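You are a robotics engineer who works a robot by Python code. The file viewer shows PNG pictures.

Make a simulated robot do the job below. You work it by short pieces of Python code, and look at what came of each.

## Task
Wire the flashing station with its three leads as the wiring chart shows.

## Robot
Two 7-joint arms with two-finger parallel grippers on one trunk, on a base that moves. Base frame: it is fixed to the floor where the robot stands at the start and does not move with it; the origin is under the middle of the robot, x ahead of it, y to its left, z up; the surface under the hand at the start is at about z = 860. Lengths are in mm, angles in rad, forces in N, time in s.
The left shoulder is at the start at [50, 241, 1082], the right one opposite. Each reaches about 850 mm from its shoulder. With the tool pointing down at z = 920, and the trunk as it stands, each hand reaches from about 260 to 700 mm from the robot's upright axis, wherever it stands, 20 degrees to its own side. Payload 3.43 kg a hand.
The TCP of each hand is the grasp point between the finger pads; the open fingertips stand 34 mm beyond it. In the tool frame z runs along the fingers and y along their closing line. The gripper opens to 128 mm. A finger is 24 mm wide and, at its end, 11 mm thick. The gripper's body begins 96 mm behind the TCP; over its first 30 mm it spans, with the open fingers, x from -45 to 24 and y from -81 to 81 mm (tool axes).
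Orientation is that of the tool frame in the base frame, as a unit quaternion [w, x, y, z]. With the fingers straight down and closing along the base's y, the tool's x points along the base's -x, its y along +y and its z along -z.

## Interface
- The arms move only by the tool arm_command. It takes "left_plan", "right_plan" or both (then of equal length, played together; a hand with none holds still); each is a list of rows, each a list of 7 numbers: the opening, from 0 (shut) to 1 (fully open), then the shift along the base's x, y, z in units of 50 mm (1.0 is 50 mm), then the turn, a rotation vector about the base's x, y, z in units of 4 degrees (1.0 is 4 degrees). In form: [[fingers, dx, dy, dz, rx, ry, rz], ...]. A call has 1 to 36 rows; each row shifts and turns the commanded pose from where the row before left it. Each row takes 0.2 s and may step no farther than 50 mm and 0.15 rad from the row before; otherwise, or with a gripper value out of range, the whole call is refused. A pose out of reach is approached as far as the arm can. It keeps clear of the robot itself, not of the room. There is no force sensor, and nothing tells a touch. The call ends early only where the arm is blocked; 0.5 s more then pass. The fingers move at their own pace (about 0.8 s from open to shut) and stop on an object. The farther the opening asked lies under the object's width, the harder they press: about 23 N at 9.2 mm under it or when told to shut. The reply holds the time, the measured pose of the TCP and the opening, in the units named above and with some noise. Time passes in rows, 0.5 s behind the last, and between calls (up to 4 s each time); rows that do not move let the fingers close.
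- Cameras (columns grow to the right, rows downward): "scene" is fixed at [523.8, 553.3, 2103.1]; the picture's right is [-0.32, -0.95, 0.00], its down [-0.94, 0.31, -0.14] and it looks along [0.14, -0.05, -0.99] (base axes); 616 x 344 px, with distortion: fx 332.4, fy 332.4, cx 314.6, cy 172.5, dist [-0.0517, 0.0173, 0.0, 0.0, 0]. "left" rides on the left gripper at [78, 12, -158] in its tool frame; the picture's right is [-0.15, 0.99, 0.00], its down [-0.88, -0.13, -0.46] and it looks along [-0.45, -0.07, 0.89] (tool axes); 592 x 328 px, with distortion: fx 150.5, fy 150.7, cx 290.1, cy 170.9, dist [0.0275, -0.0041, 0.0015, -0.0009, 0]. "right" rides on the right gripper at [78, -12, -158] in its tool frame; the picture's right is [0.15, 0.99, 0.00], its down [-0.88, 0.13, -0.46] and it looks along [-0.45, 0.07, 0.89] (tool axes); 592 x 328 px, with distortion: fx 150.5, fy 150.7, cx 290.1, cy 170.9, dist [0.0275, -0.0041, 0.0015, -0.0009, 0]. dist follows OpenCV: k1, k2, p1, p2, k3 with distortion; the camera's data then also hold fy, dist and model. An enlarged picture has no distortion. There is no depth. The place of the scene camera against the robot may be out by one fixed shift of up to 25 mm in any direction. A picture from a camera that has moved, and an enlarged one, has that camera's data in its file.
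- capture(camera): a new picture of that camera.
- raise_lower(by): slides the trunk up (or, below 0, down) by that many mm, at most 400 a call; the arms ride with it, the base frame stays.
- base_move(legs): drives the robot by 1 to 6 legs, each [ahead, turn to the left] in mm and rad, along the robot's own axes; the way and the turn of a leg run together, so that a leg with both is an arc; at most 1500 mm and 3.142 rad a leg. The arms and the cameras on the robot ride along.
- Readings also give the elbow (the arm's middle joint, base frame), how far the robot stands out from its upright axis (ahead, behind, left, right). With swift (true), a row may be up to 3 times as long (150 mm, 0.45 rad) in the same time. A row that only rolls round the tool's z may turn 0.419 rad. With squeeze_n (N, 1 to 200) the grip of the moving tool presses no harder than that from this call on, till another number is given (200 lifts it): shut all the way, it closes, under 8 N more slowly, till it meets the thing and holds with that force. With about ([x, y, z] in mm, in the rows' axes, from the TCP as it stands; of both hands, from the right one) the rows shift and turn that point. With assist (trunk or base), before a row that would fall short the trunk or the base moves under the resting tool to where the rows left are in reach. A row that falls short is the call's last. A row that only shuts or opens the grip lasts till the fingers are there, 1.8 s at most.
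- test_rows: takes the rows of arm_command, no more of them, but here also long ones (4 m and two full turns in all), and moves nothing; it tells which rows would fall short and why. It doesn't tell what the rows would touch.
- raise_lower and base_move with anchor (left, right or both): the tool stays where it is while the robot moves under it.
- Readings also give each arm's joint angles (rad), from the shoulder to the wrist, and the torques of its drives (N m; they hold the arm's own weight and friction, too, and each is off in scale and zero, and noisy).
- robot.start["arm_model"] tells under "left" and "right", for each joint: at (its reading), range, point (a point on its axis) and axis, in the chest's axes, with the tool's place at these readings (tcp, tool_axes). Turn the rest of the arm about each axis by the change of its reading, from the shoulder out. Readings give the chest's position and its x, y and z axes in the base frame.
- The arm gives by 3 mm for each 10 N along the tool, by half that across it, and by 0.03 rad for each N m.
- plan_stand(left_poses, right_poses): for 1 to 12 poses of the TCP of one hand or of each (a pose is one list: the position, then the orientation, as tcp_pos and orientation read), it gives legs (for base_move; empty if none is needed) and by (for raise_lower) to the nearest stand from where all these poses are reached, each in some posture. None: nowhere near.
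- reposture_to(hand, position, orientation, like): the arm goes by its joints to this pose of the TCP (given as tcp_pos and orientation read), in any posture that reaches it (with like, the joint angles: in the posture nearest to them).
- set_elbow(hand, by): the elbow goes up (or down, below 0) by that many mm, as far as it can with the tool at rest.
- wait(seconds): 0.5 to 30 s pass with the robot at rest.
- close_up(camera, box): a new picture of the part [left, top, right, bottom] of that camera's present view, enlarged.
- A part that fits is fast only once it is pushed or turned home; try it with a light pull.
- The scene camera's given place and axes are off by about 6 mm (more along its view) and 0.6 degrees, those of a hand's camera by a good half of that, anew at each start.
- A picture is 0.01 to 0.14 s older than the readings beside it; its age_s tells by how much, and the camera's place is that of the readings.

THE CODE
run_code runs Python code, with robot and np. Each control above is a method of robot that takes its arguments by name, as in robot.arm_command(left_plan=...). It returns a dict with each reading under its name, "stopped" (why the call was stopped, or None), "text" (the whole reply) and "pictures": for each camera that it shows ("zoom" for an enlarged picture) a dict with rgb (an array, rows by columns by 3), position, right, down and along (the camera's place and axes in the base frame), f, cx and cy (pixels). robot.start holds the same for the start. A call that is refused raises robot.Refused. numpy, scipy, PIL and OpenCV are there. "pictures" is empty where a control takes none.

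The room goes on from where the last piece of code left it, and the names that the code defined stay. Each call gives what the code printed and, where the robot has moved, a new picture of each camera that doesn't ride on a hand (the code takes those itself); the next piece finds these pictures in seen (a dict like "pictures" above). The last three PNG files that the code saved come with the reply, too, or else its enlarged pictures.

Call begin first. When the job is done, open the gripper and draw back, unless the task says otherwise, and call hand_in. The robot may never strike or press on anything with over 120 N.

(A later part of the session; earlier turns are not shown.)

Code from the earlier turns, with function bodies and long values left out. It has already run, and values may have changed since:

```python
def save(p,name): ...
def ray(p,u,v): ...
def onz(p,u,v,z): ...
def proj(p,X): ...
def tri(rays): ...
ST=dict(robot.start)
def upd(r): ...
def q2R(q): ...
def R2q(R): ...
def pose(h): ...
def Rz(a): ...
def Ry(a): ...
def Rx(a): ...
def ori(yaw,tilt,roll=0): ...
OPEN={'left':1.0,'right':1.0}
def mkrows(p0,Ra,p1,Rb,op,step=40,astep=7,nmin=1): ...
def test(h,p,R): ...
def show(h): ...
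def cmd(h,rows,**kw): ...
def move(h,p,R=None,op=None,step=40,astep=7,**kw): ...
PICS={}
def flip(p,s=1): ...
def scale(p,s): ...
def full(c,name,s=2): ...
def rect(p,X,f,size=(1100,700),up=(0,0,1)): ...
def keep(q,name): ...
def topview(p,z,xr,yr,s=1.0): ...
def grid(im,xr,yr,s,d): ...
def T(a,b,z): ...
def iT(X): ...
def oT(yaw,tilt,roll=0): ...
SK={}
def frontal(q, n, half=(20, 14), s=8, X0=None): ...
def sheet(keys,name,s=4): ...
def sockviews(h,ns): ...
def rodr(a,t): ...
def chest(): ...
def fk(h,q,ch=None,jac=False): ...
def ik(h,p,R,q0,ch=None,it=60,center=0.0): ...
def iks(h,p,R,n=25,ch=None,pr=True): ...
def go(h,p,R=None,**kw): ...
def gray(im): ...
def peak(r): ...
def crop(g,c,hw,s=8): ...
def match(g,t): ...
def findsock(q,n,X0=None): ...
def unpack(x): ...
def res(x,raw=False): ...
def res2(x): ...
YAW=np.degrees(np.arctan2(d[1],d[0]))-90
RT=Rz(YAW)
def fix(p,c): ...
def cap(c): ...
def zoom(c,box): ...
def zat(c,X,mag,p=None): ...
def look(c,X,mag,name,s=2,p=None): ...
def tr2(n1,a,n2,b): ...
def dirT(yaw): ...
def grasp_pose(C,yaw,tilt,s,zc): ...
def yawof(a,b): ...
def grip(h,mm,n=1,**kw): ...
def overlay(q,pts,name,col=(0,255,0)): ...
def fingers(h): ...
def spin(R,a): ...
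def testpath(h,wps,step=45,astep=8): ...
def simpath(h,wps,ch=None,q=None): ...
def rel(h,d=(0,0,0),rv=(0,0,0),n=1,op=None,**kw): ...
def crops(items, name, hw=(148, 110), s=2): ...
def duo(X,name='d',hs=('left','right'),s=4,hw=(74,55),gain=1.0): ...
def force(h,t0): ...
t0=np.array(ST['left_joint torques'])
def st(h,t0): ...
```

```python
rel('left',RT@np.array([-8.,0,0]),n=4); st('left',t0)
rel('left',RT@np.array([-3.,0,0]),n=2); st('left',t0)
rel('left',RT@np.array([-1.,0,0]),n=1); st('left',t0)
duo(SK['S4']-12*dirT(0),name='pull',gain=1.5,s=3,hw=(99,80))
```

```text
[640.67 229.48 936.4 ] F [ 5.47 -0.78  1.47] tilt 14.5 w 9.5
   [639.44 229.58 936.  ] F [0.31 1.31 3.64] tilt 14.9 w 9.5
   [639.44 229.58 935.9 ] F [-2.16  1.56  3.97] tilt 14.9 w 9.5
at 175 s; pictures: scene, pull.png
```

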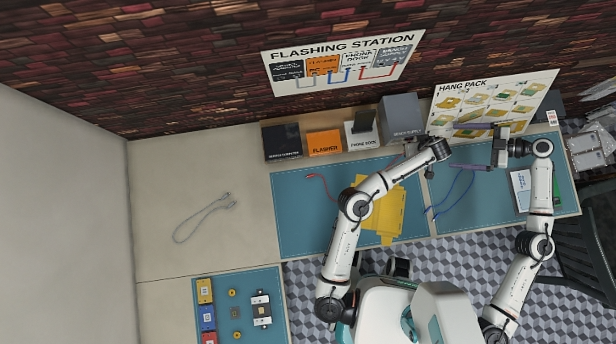

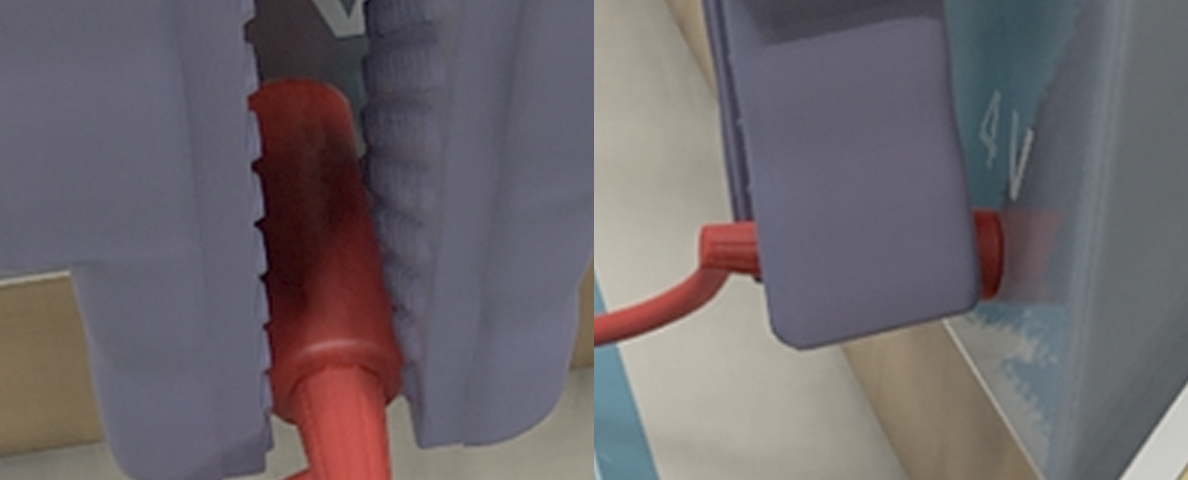

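```python
rel('left',RT@np.array([2.,0,-1]),n=1)
grip('left',26)
rel('left',RT@np.array([-4.,0,25]),n=4)
rel('left',RT@np.array([-30.,0,40]),n=3)
duo(SK['S4']-20*dirT(0),gain=1.3,s=2,hw=(148,110))
go('left',T(540,560,1000),oT(20,15),op=1.0); show('left')
look('left',T(540,560,865),1.6,'l1')
```

```text
left at [ 624.1  463.8 1000. ] err [ 0.8 -1.7  0. ] rot err deg [-0.4 -0.2 -0.4]
left tcp [ 624.1  463.8 1000. ] z [0.257, 0.039, -0.966] y [-0.18, 0.984, -0.008] w 128.0 q [2.36, 1.1, -2.01, 2.1, 1.73, -1.65, 1.62] elb [512.0, 751.3, 1198.9]
at 181 s; pictures: scene, d.png, l1.png
```

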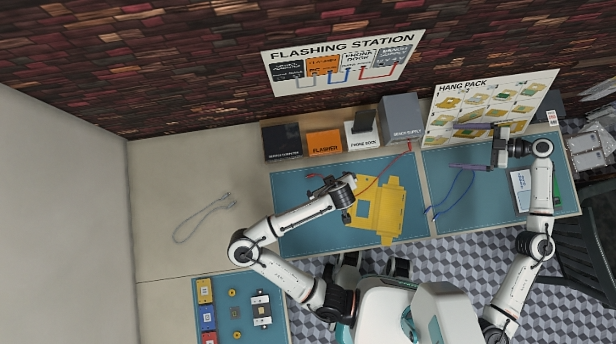

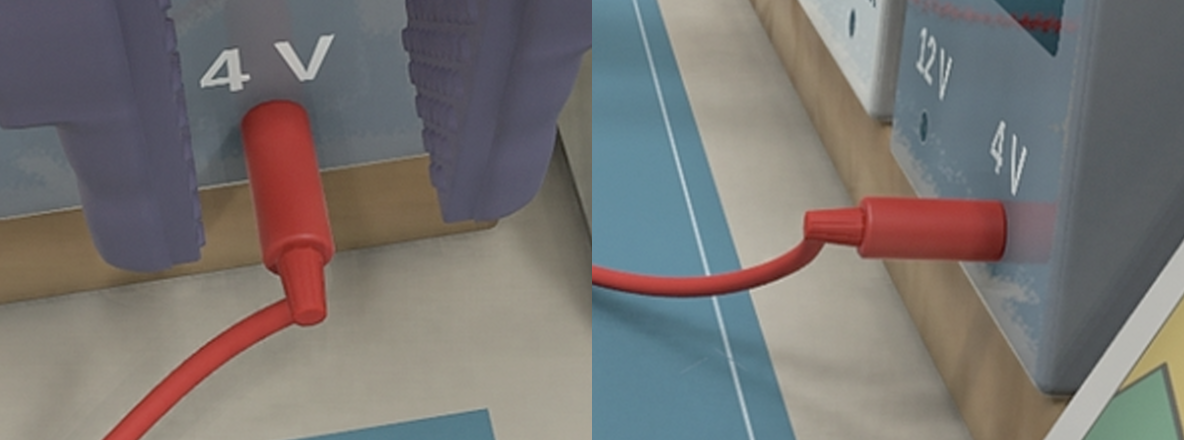

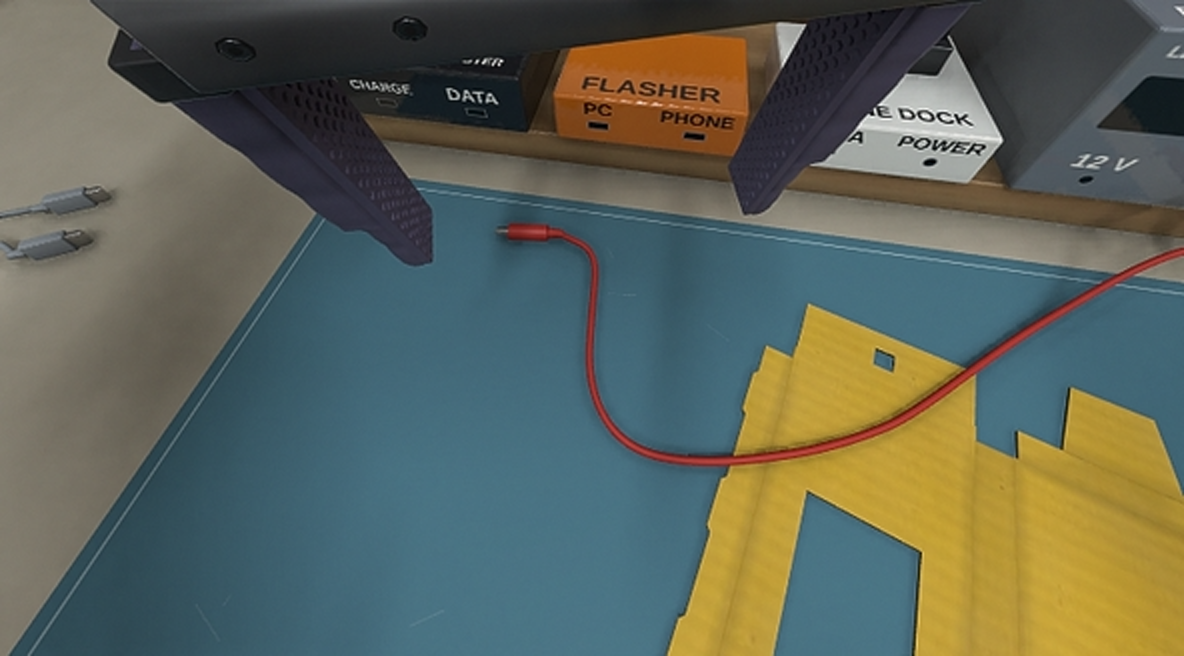

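```python
q=PICS['l1']
tip,tail=onz(q,498,231,866),onz(q,563,234,866); yw=yawof(tail,tip); C=(tip+tail)/2; print(iT(C),yw)
go('right',T(480,30,1060),oT(50,50),step=25)
go('left',T(520,480,1030),oT(10,15))
r=upd(robot.base_move(legs=[[0,float(np.radians(YAW)-ST['robot x, y, heading'][2])]])); print(r['stopped'],r['robot x, y, heading'])
show('left');show('right')
P,R=grasp_pose(C,yw,15,-13,861.8)
simpath('left',[(P+[0,0,45],R),(P,R)]); print(test('left',P+[0,0,45],R))
```

```text
[598.14 612.72 866.  ] 96.48385334873721
   right at [ 477.5  -46.4 1060.6] err [-1.1  1.4  0.6] rot err deg [-0.3  0.  -0. ]
   left at [ 590.1  389.6 1029.8] err [-0.5 -0.2 -0.2] rot err deg [0.3 0.3 0.5]
None [111.6, 391.8, -0.167]
left tcp [ 561.1  556.8 1029.9] z [0.236, 0.096, -0.967] y [-0.36, 0.933, 0.005] w 128.0 q [2.34, 0.86, -1.92, 2.04, 1.86, -1.6, 1.62] elb [397.3, 815.0, 1244.3]
right tcp [ 609.6  108.8 1061.3] z [0.368, 0.67, -0.645] y [-0.877, 0.48, -0.002] w 128.1 q [1.74, 1.04, -1.43, 1.56, 2.21, -1.18, -0.73] elb [247.6, -132.6, 1127.5]
[599.29 602.58 942.75] [ 1.96  0.35 -2.01  1.21  1.85 -1.64  2.45] minmargin 0.37 err 0.0 elbow [ 377.29  734.37 1202.1 ]
[599.29 602.58 897.75] [ 1.86  0.37 -1.97  1.24  1.76 -1.59  2.49] minmargin 0.37 err 0.0 elbow [ 384.68  739.54 1173.64]
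every row is in reach
at 186 s; pictures: scene
```

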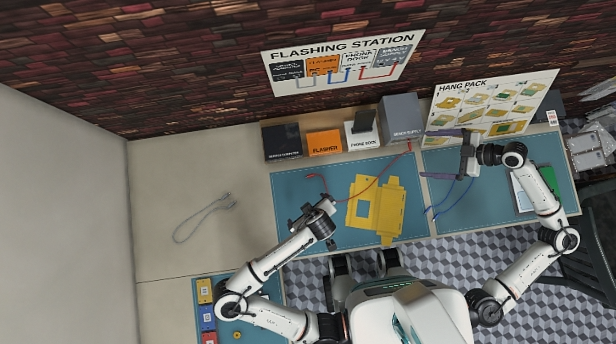

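```python
grip('left',28)
go('left',P+[0,0,30],R); show('left')
q=look('left',C,6,'h1')
```

```text
left at [688.5 497.5 928.2] err [-0.2 -0.5  0.5] rot err deg [ 0.   0.2 -0.3]
left tcp [688.5 497.5 928.2] z [0.011, 0.259, -0.966] y [-0.999, 0.054, 0.003] w 28.3 q [1.98, 0.33, -2.1, 1.23, 1.91, -1.57, 2.44] elb [488.7, 659.6, 1208.6]
at 189 s; pictures: scene, h1.png
```

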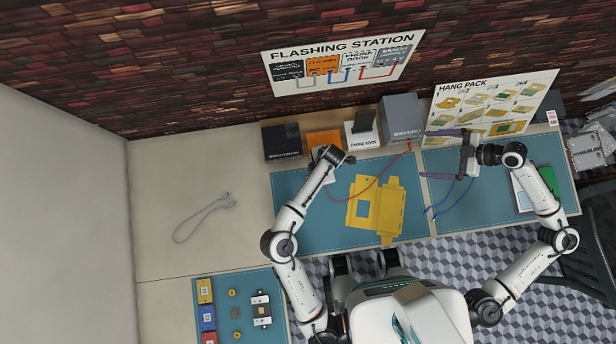

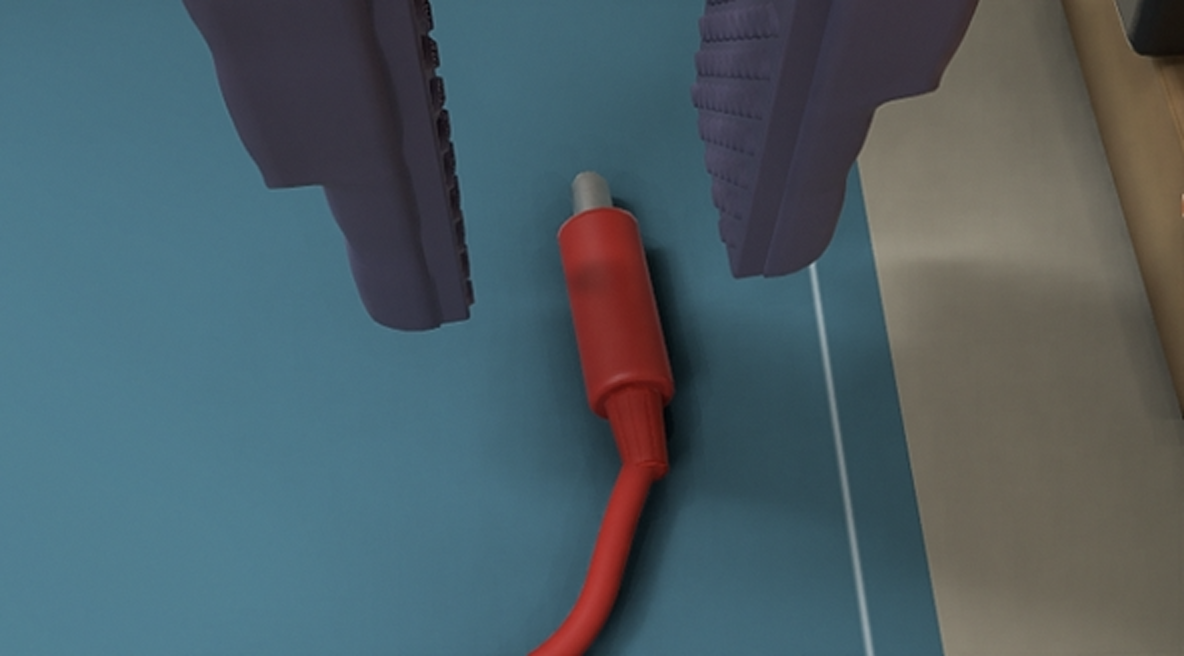

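```python
def pick(h,P,R,op,hover=10):
    p0,Ra=pose(h); d=P-p0
    rows=mkrows(p0,Ra,P+[0,0,hover],R,op/128,step=10,astep=4)+[[op/128,0,0,0,0,0,0]]+mkrows(P+[0,0,hover],R,P,R,op/128,step=4)
    t0=np.array(ST[h+'_joint torques'])
    cmd(h,rows); print('err',pose(h)[0]-P); st(h,t0)
    grip(h,0); st(h,t0)
tip,tail=onz(q,589,176,866),onz(q,646,465,866); yw=yawof(tail,tip); print(np.linalg.norm(tip-tail),yw)
C=(tip+tail)/2
P,R=grasp_pose(C,yw,15,-13.5,861.5); P=P-R[:,1]*1.0
pick('left',P,R,24)
rel('left',[0,0,45],n=4)
go('left',T(585,560,945),oT(45,15),step=15,astep=6)
P2,R2=grasp_pose(SK['DP']-(23+20)*dirT(0),0,15,-13.5,906.8-4.5)
go('right',T(560,170,1020),oT(75,60),step=25)
go('left',P2,R2,step=15,astep=6); show('left')
duo(SK['DP']-28*dirT(0),gain=1.4,s=2,hw=(148,130))
```

```text
44.38903929276325 96.49825817945727
err [ 0.62 -1.5  -0.65]
   [604.44 602.93 896.8 ] F [ 0.04 -0.74 -1.04] tilt -1.6 w 23.7
   [604.35 602.81 896.7 ] F [ 0.13 -0.47 -0.46] tilt -1.7 w 9.4
   left at [669.3 458.1 944.8] err [ 1.6 -0.2 -0.2] rot err deg [0.2 0.2 0. ]
   right at [ 579.8   75.7 1020.7] err [-0.3 -1.7  0.7] rot err deg [-0.1 -0.1  0.1]
   left at [662.9 270.  937. ] err [-0.5  0.1 -1.2] rot err deg [-0.  -0.1 -0.1]
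left tcp [662.9 270.  937. ] z [0.257, -0.043, -0.965] y [0.163, 0.987, -0.001] w 9.4 q [1.9, 0.01, -1.85, 1.17, 1.74, -1.34, 1.13] elb [493.2, 557.6, 1193.0]
at 200 s; pictures: scene, d.png
```

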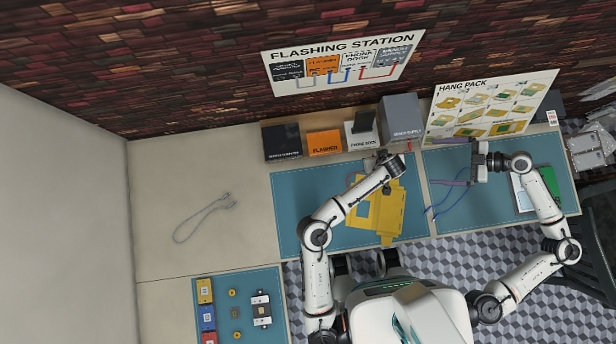

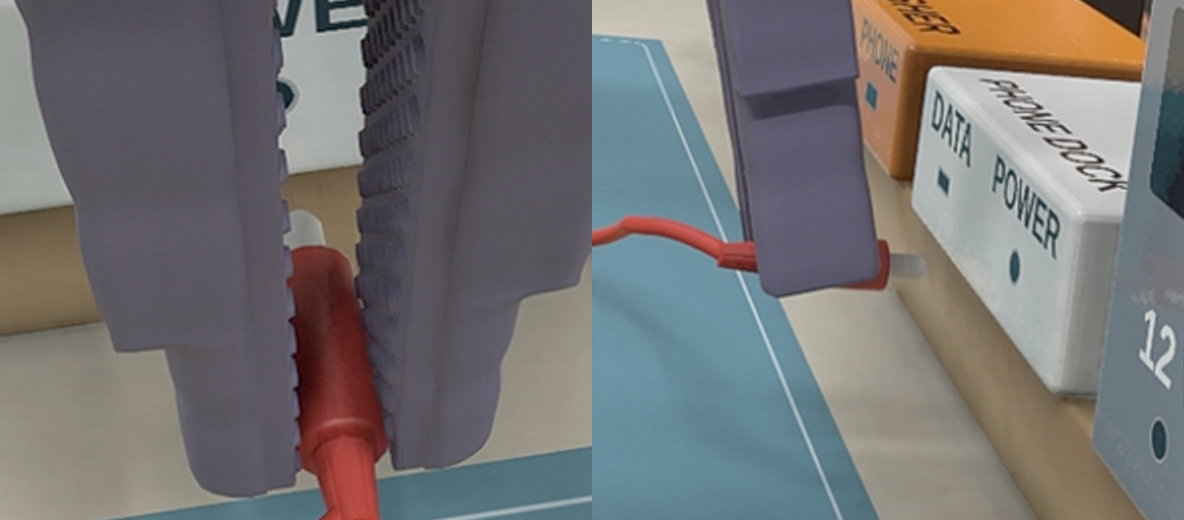

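```python
def onb(q,u,v,X0):
    o,d=ray(q,u,v); n=RT[:,1]; return o+d*((X0-o)@n)/(d@n)
X1=tr2('d0',(301,230),'d1',(913,266)); X2=tr2('d0',(270,101),'d1',(1015,266)); print(iT(X2-X1))
X3=onb(PICS['d1'],722,255,X1); d=iT(X1-X3); print(d,np.degrees(np.arctan2(d[2],d[0])))
```

```text
[642.09 372.14 906.12] [0.08, 0.08]
[665.08 372.97 906.93] [0.38, 0.38]
[22.99  0.83  0.82]
[42.17 -0.    0.26] 0.35158601924421573
at 200 s; pictures: none, as the robot has not moved
```

```python
rel('left',RT@np.array([17,0.8,0.3]),n=5)
duo(SK['DP']-6*dirT(0),gain=1.3)
```

```text
at 202 s; pictures: scene, d.png
```

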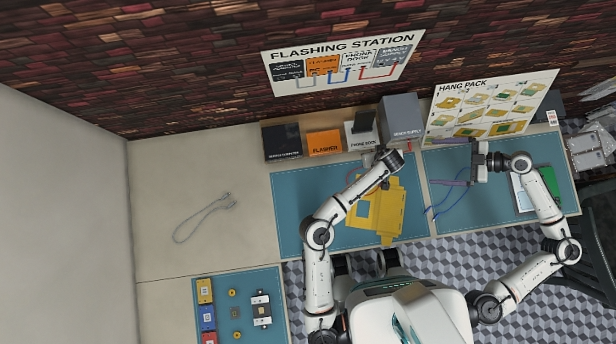

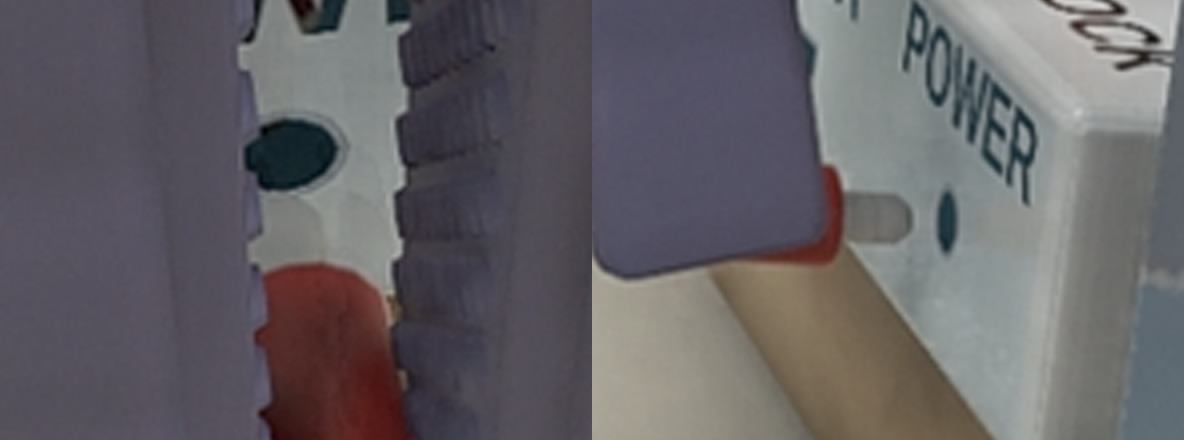

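```python
X1=tr2('d0',(284,237),'d1',(887,218)); X2=tr2('d0',(287,154),'d1',(947,221)); e=iT(X2-X1); print(e)
rel('left',RT@np.array([e[0]-4.5,e[1],e[2]]),n=2)
duo(SK['DP']-6*dirT(0),gain=1.3)
```

```text
[658.65 374.39 906.18] [0.48, 0.48]
[665.13 373.26 906.63] [0.52, 0.52]
[ 6.47 -1.13  0.45]
at 202 s; pictures: scene, d.png
```

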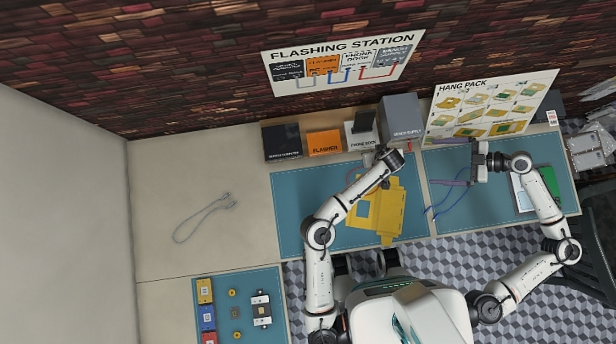

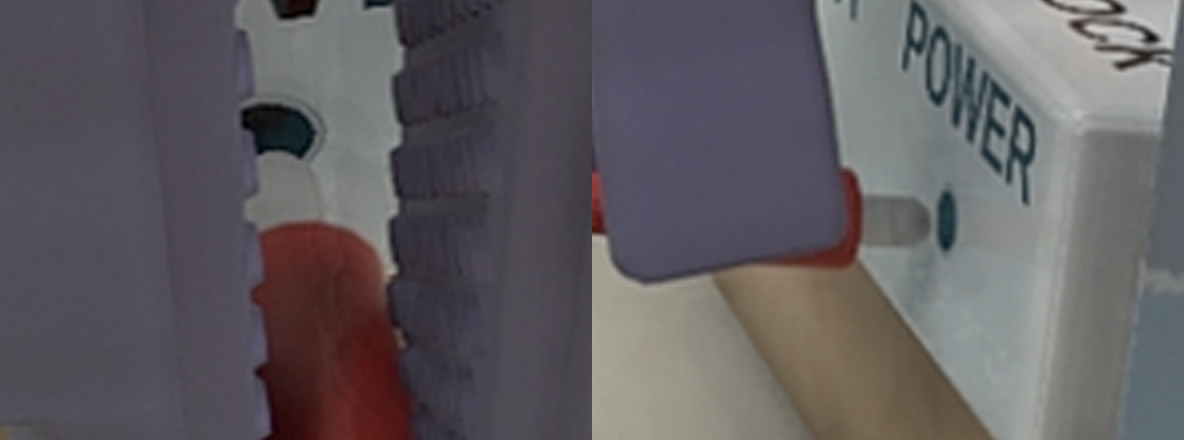

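```python
def push(h,fmax=18,dmax=26,step=2.0,t0=None):
    if t0 is None: t0=np.array(ST[h+'_joint torques'])
    d=0
    while d<dmax:
        r=rel(h,RT@np.array([step,0,0]),n=2); d+=step; print(d,end=''); st(h,t0)
        if force(h,t0)[0]>fmax or r['stopped']: break
    return t0
t0=push('left')
duo(SK['DP']-12*dirT(0),gain=1.3,s=3,hw=(99,80))
```

```text
2.0   [630.21 372.77 938.3 ] F [-0.47  0.17  0.04] tilt 15.1 w 9.4
4.0   [631.94 372.75 938.6 ] F [ 2.13 -1.08  0.14] tilt 15.0 w 9.4
6.0   [633.83 372.96 938.2 ] F [ 3.58 -1.47  0.55] tilt 14.8 w 9.4
8.0   [635.29 373.3  939.4 ] F [ 4.54 -2.2   0.76] tilt 14.6 w 9.4
10.0   [636.85 372.44 938.6 ] F [ 8.45 -3.74 -1.96] tilt 14.6 w 9.4
12.0   [636.8  372.13 938.8 ] F [10.04 -4.04 -1.5 ] tilt 14.5 w 9.4
14.0   [640.08 373.17 939.2 ] F [ 8.21 -2.43  1.12] tilt 14.5 w 9.4
16.0   [640.94 372.19 939.1 ] F [ 9.54 -3.7  -0.05] tilt 14.4 w 9.4
18.0   [641.16 372.13 939.1 ] F [13.65 -4.67 -0.18] tilt 13.9 w 9.4
20.0   [641.27 372.05 939.1 ] F [15.12 -5.48 -0.08] tilt 13.9 w 9.4
22.0   [642.67 372.78 938.8 ] F [21.06 -6.27  0.24] tilt 13.5 w 9.4
at 209 s; pictures: scene, d.png
```

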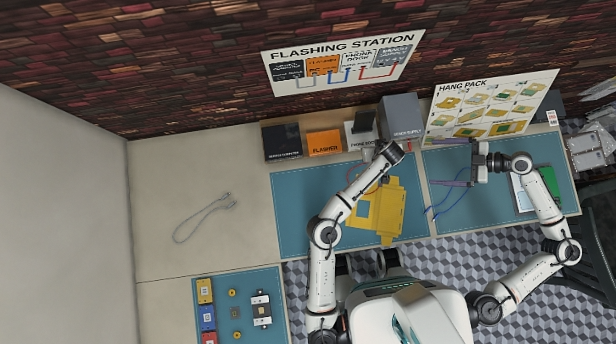

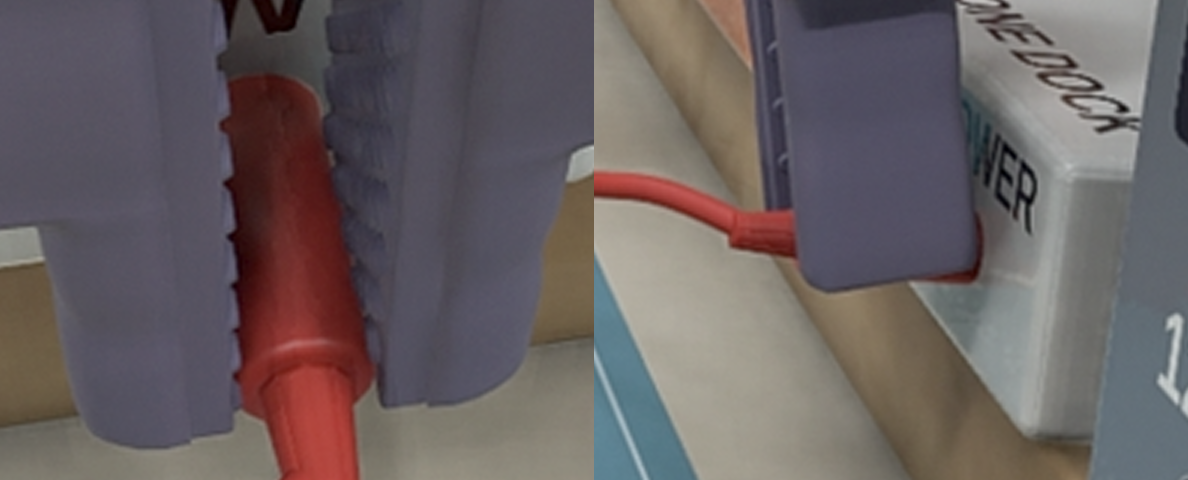

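```python
def unload(h,t0,target=-2.0):
    f=force(h,t0)[0]
    rel(h,RT@np.array([-max(f-5,0)/2.0,0,0]),n=4); st(h,t0)
    for i in range(6):
        if force(h,t0)[0]<target: break
        rel(h,RT@np.array([-1.,0,0]),n=1); st(h,t0)
    rel(h,RT@np.array([1.,0,0]),n=1)
def release(h,op):
    grip(h,op)
    rel(h,RT@np.array([-3.,0,25]),n=4)
    rel(h,RT@np.array([-25.,0,40]),n=3)
unload('left',t0); release('left',26)
duo(SK['DP']-20*dirT(0),gain=1.2,s=2,hw=(148,110))
go('left',T(520,560,1040),oT(-20,25),op=1.0)
look('left',T(540,370,880),1.6,'l1')
```

```text
[642.13 373.   938.4 ] F [ 5.33 -1.59  1.56] tilt 14.6 w 9.4
   [642.02 373.69 938.9 ] F [ 3.48 -2.05  1.55] tilt 14.8 w 9.4
   [641.82 373.65 938.8 ] F [-0.07 -1.01  1.47] tilt 15.2 w 9.4
   [641.71 373.74 938.7 ] F [-2.68 -0.3   2.23] tilt 15.2 w 9.4
   left at [ 602.6  469.2 1042.1] err [-0.9  0.4  2.1] rot err deg [ 0.1 -0.1 -0.1]
at 217 s; pictures: scene, d.png, l1.png
```

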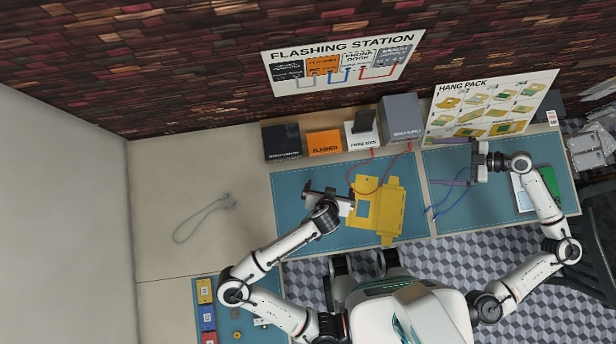

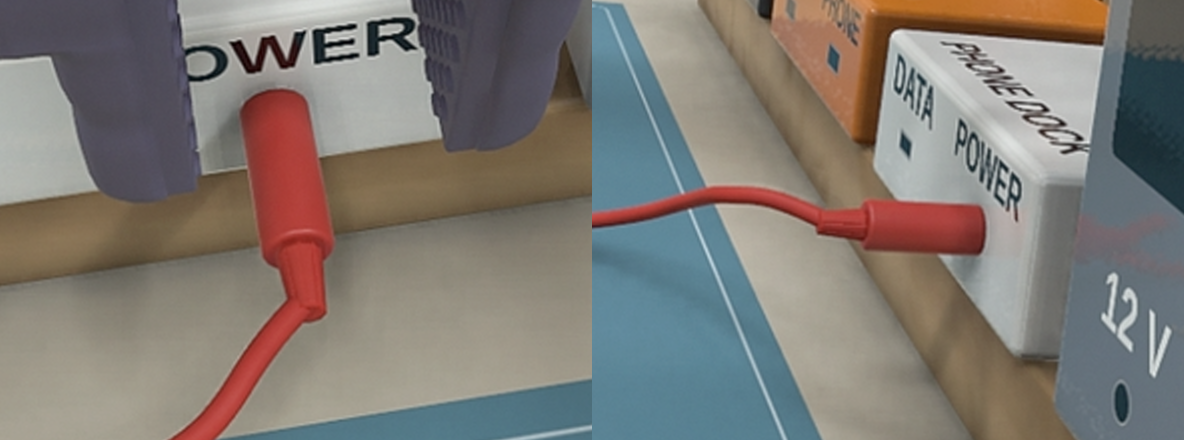

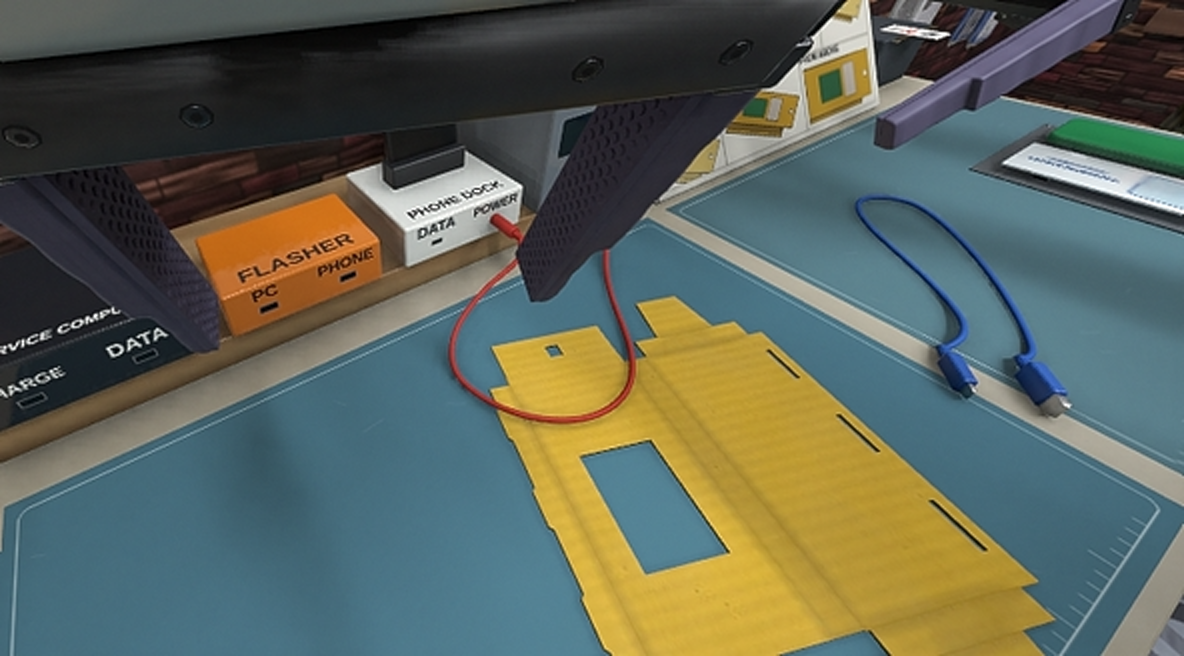

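```python
go('left',T(500,720,1060),oT(-10,25))
Cb=T(385,198,868)
for y in (130,40,-50):
    print(y); iks('right',*grasp_pose(Cb,y,10,-10,875),n=15)
show('right')
```

```text
left at [ 611.4  630.5 1057.8] err [ 1.8  0.6 -2.2] rot err deg [-0.1  0.4 -0.1]
130
   q [1.84, 1.05, -1.72, 2.17, -1.25, 1.5, 1.97] margin 0.35 elbow(t) [ 260.93  -95.34 1140.72]
   q [1.92, 1.04, -1.81, 2.17, 1.91, -1.46, -1.18] margin 0.35 elbow(t) [ 259.34  -94.27 1151.73]
   q [1.49, 1.04, -1.31, 2.17, 1.8, -1.68, -1.12] margin 0.33 elbow(t) [ 268.5   -93.85 1087.83]
   q [-0.75, 2.26, 0.76, 2.17, 2.11, -1.17, -1.33] margin 0.31 elbow(t) [ 246.82  -67.03 1239.65]
   q [-0.72, 2.28, 0.72, 2.17, -1.01, 1.14, 1.8] margin 0.28 elbow(t) [ 245.68  -62.57 1247.8 ]
40
   q [1.46, 1.12, -1.25, 2.4, 1.6, -1.61, 0.57] margin 0.11 elbow(t) [ 246.29 -107.29 1086.45]
   q [1.55, 1.13, -1.35, 2.4, -1.53, 1.56, -2.57] margin 0.11 elbow(t) [ 244.22 -108.65 1098.22]
   q [1.91, 1.14, -1.74, 2.4, -1.47, 1.41, -2.59] margin 0.11 elbow(t) [ 236.22 -109.08 1142.94]
   q [2.01, 1.13, -1.86, 2.4, 1.69, -1.36, 0.55] margin 0.11 elbow(t) [ 233.65 -107.66 1157.09]
-50
   q [-0.8, 2.4, 0.93, 2.35, 1.79, -1.27, 2.27] margin 0.16 elbow(t) [ 275.4   -34.74 1254.64]
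   q [1.81, 0.88, -1.65, 2.35, 1.63, -1.66, 2.32] margin 0.16 elbow(t) [ 301.67  -63.15 1147.32]
   q [1.95, 0.87, -1.79, 2.35, -1.47, 1.57, -0.83] margin 0.16 elbow(t) [ 296.56  -60.67 1172.83]
right tcp [ 580.9   75.7 1020.7] z [0.358, 0.789, -0.5] y [-0.911, 0.412, -0.003] w 128.1 q [1.51, 1.21, -1.36, 1.59, 2.43, -1.12, -1.08] elb [201.0, -153.7, 1095.4]
at 218 s; pictures: scene
```

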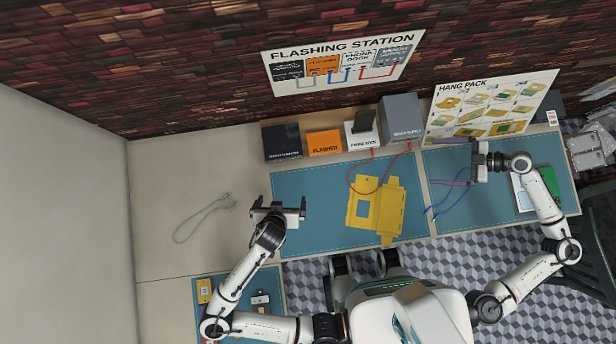

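```python
go('right',T(440,150,990),oT(90,25),op=60/128); show('right')
look('right',Cb,6,'u1')
go('right',T(385,198,960),oT(130,15),op=60/128); show('right')
look('right',Cb,6,'u2')
```

```text
right at [456.8  77.  991.2] err [-1.6 -0.   1.2] rot err deg [ 0.2 -0.  -0. ]
right tcp [456.8  77.  991.2] z [0.069, 0.419, -0.905] y [-0.987, 0.162, -0.0] w 60.5 q [1.74, 1.25, -1.42, 1.95, 2.07, -1.55, -0.81] elb [186.3, -155.5, 1119.0]
   right at [413.5 134.7 959. ] err [ 1.6  1.4 -1. ] rot err deg [-0.4 -0.1  0.1]
right tcp [413.5 134.7 959. ] z [-0.131, 0.216, -0.968] y [-0.859, -0.513, 0.002] w 60.5 q [1.74, 1.04, -1.46, 2.09, 2.02, -1.66, -1.18] elb [245.6, -138.9, 1127.4]
at 221 s; pictures: scene, u1.png, u2.png
```

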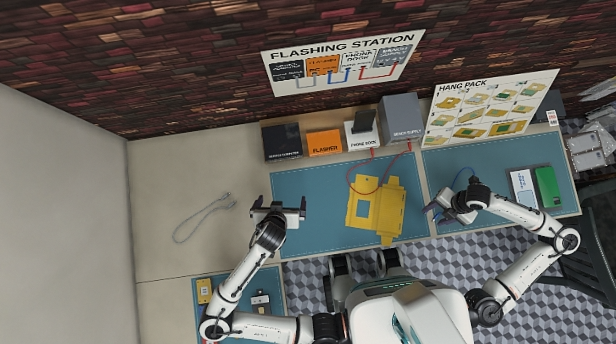

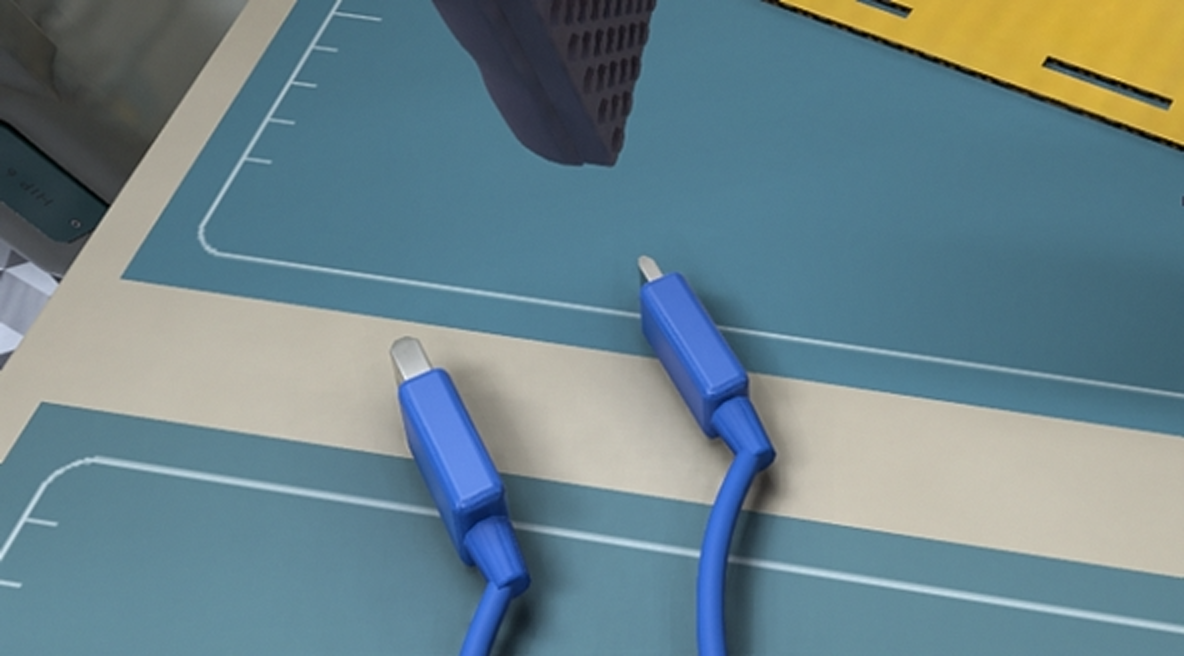

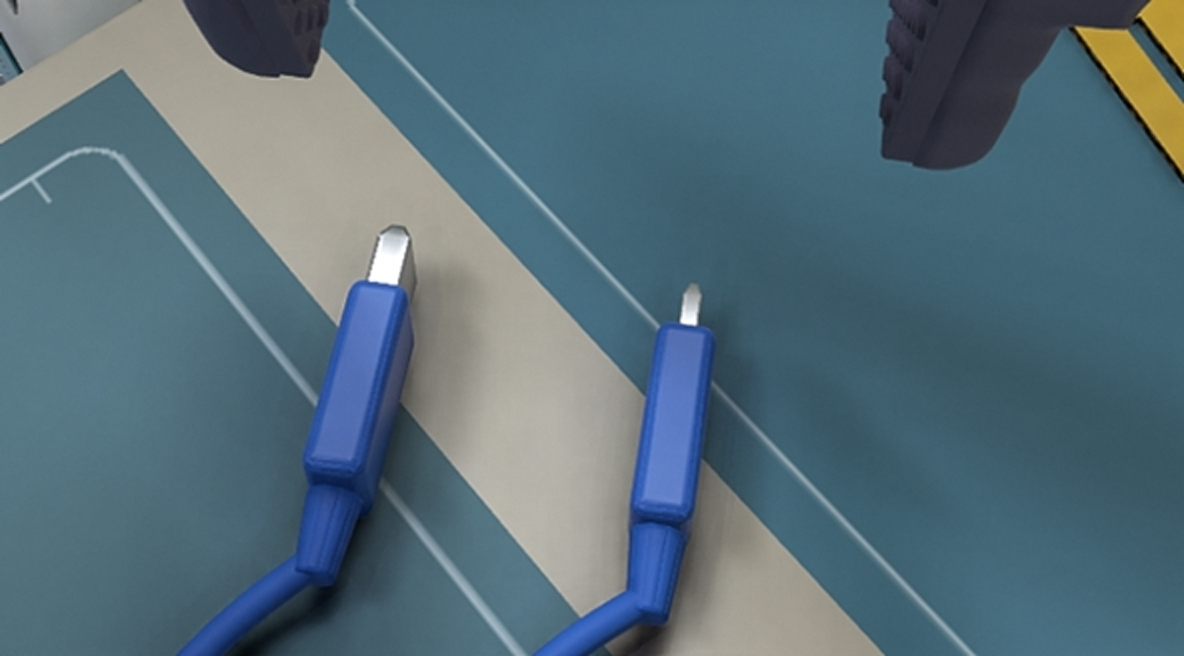

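```python
print('A: tip, front top, rear top, tail'); A1=tr2('u1',(405,338),'u2',(395,227)); A2=tr2('u1',(422,375),'u2',(378,285)); A3=tr2('u1',(480,497),'u2',(333,464)); A4=tr2('u1',(513,583),'u2',(316,572))
print('C'); B1=tr2('u1',(645,257),'u2',(694,284)); B2=tr2('u1',(662,279),'u2',(688,327)); B3=tr2('u1',(727,388),'u2',(661,509)); B4=tr2('u1',(761,459),'u2',(651,612))
print('mat corner'); tr2('u1',(43,402),'u2',(123,69))
print(yawof(A3,A2),yawof(B3,B2),np.linalg.norm(B2-B3),np.linalg.norm(A2-A3))
q=PICS['u2']; print('thick',np.linalg.norm(onz(q,646,420,B2[2]-1)-onz(q,701,428,B2[2]-1)),np.linalg.norm(onz(q,326,372,A2[2]-1)-onz(q,386,382,A2[2]-1)))
```

```text
A: tip, front top, rear top, tail
[360.4  185.12 875.81] [0.28, 0.28]
[365.89 178.25 876.68] [0.06, 0.06]
[380.83 160.32 875.6 ] [0.03, 0.03]
[387.6  152.2  868.74] [0.02, 0.02]
C
[390.63 211.38 871.04] [0.23, 0.23]
[395.01 206.04 872.57] [0.12, 0.12]
[409.91 187.7  871.6 ] [0.02, 0.02]
[416.82 180.06 865.88] [0.01, 0.01]
mat corner
[304.41 174.65 860.46] [0.06, 0.06]
129.80840522154946 129.0960355653723 23.653373511860615 23.36845037071956
thick 6.956060106633916 7.685087176341152
at 221 s; pictures: none, as the robot has not moved
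```

```python
q=PICS['u2']; print([proj(q,X) for X in fingers('right')])
tp,tR=q['tool']
for uv in ((312,76),(884,157)):
    o,d=ray(q,*uv); o=tR.T@(o-tp); d=tR.T@d; print('pad corner in tool', o+d*(34-o[2])/d[2], ST['right_gripper_width']/2)
q=PICS['h1']; tp,tR=q['tool']
for uv in ((470,319),(735,278)):
    o,d=ray(q,*uv); o=tR.T@(o-tp); d=tR.T@d; print('left pad corner in tool', o+d*(34-o[2])/d[2], 28.3/2)
```

```text
[array([338.4 ,  81.56]), array([891.02, 158.52]), array([ 383.37, -114.36]), array([908.26, -45.76])]
pad corner in tool [11.8  33.25 34.  ] 30.25
pad corner in tool [ 11.95 -29.51  34.  ] 30.25
left pad corner in tool [11.96 14.45 34.  ] 14.15
left pad corner in tool [ 11.79 -15.65  34.  ] 14.15
at 221 s; pictures: none, as the robot has not moved
```

```python
YOFF={'left':0.0,'right':1.5}
TZ=860.5
def tip_over(h,C,yaw,side,th,wd,op=40,tilt=0):
    # side=+1: the +y finger pushes the plug towards -y
    R=oT(yaw,tilt); n=dirT(yaw+90)*side
    def pose_at(x,zc):   # x: pad face along the push, from the plug's middle
        P,_=grasp_pose(C,yaw,tilt,-12,TZ+zc)
        return P-n*(x+op/2)-R[:,1]*YOFF[h]
    hc=wd-3.5
    go(h,pose_at(-th/2-4,35),R,op=op/128,step=20)
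    move(h,pose_at(-th/2-4,hc+6),R,step=10)
    move(h,pose_at(-th/2-3,hc),R,step=4)
    return pose_at,R,hc
Cc=(B2+B3)/2; ywc=129.1
pose_at,R,hc=tip_over('right',Cc,ywc,+1,7,12)
look('right',Cc,6,'u3')
```

```text
right at [440.4 135.7 929.7] err [-0.7 -0.6  0.2] rot err deg [ 0.4 -0.1  0. ]
   right at [440.1 137.1 908.4] err [-1.   0.8 -0.6] rot err deg [-0.1  0.2  0.1]
   right at [443.2 135.6 904.3] err [ 1.2 -1.2  1.3] rot err deg [0.1 0.1 0. ]
at 224 s; pictures: scene, u3.png
```

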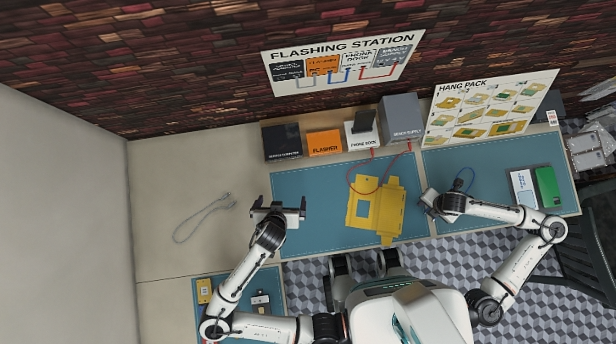

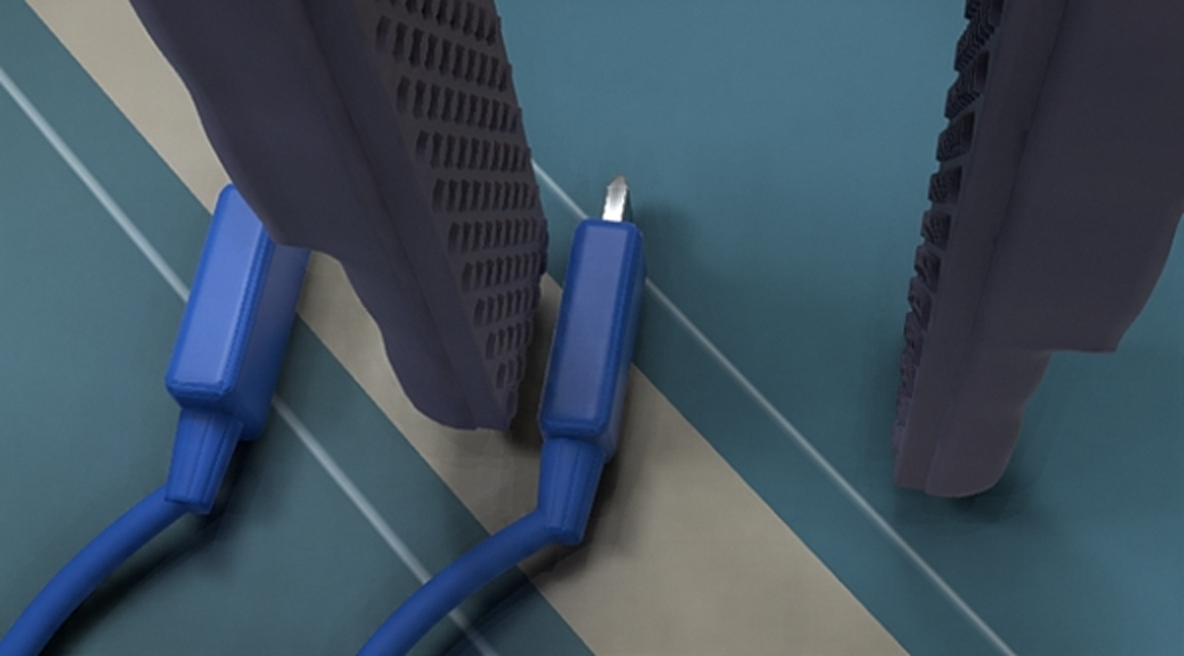

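```python
n=-dirT(ywc+90); Z=np.array([0,0,1.])
def path(h,steps,op=None):
    if op is None: op=OPEN[h]
    return cmd(h,[[float(op)]+[float(x)/50 for x in d]+[0,0,0] for d in steps])
path('right',[n*1.5-Z*.5]*2+[n*1.5+Z*.7]*3+[n*1.5]*2)
look('right',Cc+n*5,6,'u3',s=1)
```

```text
at 226 s; pictures: scene, u3.png
```

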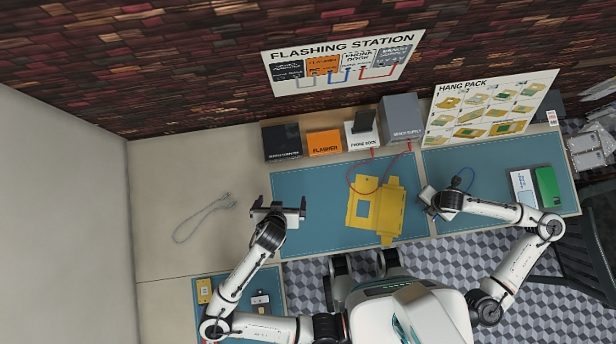

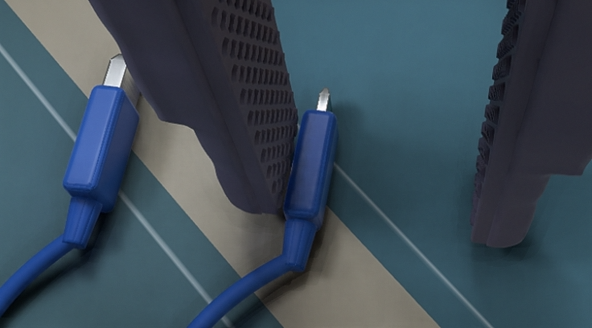

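```python
path('right',[-n*3,Z*10,Z*10,Z*5])
q=look('right',Cc+n*7,6,'u3')
```

```text
at 227 s; pictures: scene, u3.png
```

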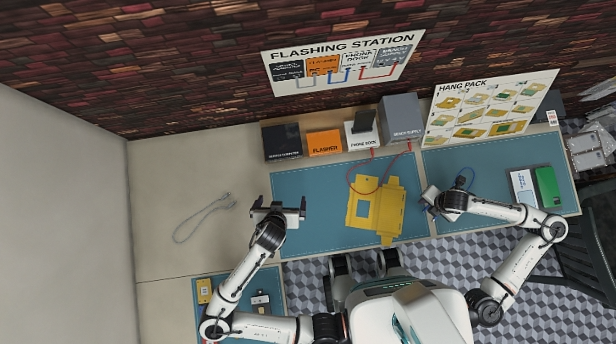

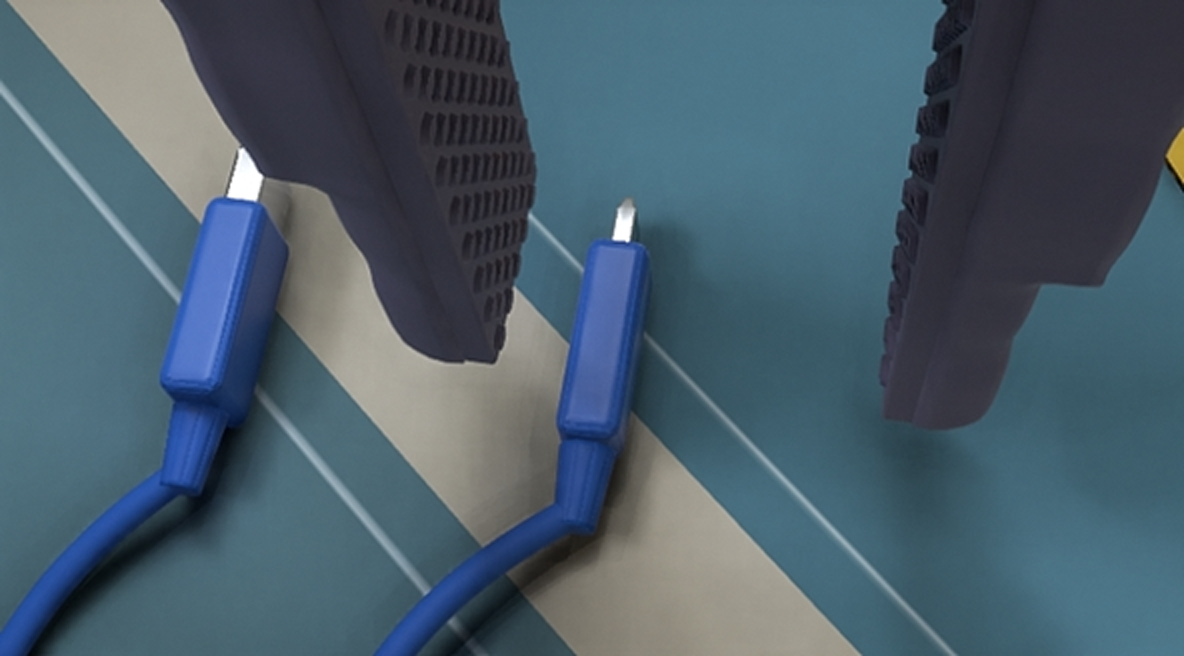

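```python
f_,r_=onz(q,619,243,872.3),onz(q,586,428,872.3); Cc=(f_+r_)/2; ywc=yawof(r_,f_); print(iT(Cc),ywc)
def touch_top(h,C,yaw,side,wd,op=40,fz=2.5,x=2.0):
    R=oT(yaw,0); n=-dirT(yaw+90)*side
    P,_=grasp_pose(C,yaw,0,-12,TZ+wd+3)
    P=P+n*(x+op/2)-R[:,1]*YOFF[h]
    move(h,P,R,op=op/128,step=8)
    t0=np.array(ST[h+'_joint torques'])
    for i in range(8):
        rel(h,[0,0,-1.]); f=force(h,t0); print(i,pose(h)[0][2]-34-TZ,f)
        if f[2]<-fz: break
    return n,t0
n,t0=touch_top('right',Cc,ywc,+1,12)
look('right',Cc+n*5,6,'u3',s=1)
```

```text
[409.64 201.92 872.3 ] 129.0615031530333
   right at [456.8 144.7 910.6] err [-0.4 -0.2  1.1] rot err deg [-0.   0.2  0.2]
0 15.899999999999977 [-0.31 -1.63  0.66]
1 14.5 [-0.3  -1.39  0.52]
2 12.5 [-0.14 -1.69  0.45]
3 11.399999999999977 [-0.21 -1.24 -0.45]
4 11.399999999999977 [ 0.71  0.26 -3.1 ]
at 230 s; pictures: scene, u3.png
```

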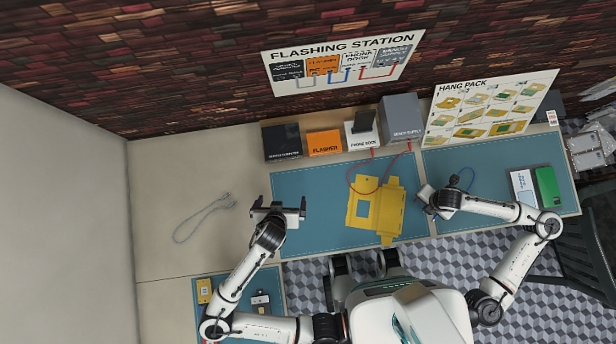

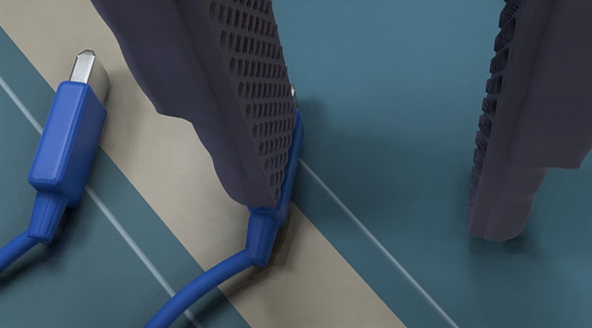

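```python
def arc(th,wd,a0,a1,k):
    D=np.hypot(th,wd); b=np.arctan2(th,wd); ph=np.radians(np.linspace(a0,a1,k+1))-b
    x=D*np.sin(ph); z=np.minimum(D*np.cos(ph),D-0.8)
    return np.diff(x),np.diff(z)
dx,dz=arc(7,12,0,55,7)
path('right',[n*a+Z*b for a,b in zip(dx,dz)]); st('right',t0)
look('right',Cc+n*8,6,'u3',s=1)
```

```text
[439.59 225.38 908.6 ] F [-0.96 -1.73 -3.76] tilt -0.2 w 40.2
at 232 s; pictures: scene, u3.png
```

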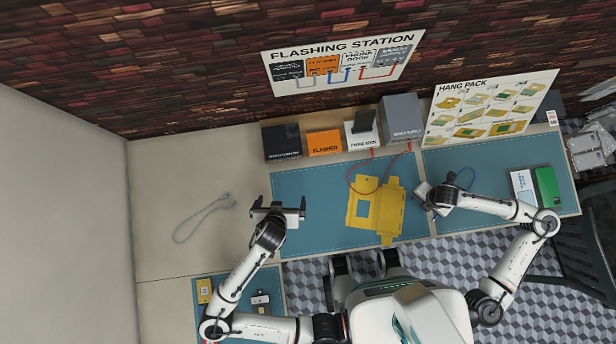

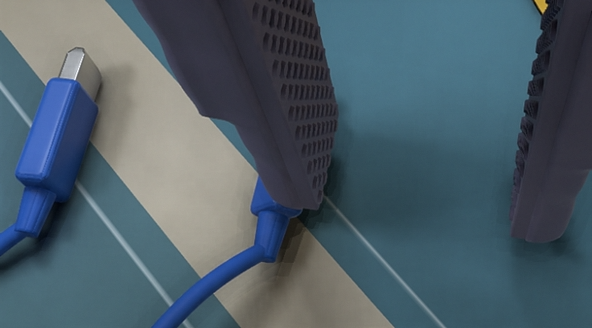

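```python
dx,dz=arc(7,12,55,90,5)
path('right',[n*a+Z*b for a,b in zip(dx,dz)]); st('right',t0)
rel('right',[0,0,-1]); st('right',t0)
upd(robot.wait(seconds=1))
path('right',[Z*3,Z*7,Z*10-n*10,Z*10-n*10])
upd(robot.wait(seconds=1))
q=look('right',Cc+n*8-Z*8,6,'u3')
```

```text
[442.46 227.68 899.3 ] F [-0.03 -1.89  1.56] tilt 0.0 w 40.2
   [444.06 227.83 897.6 ] F [-0.56 -1.93  1.98] tilt 0.1 w 40.2
at 237 s; pictures: scene, u3.png
```

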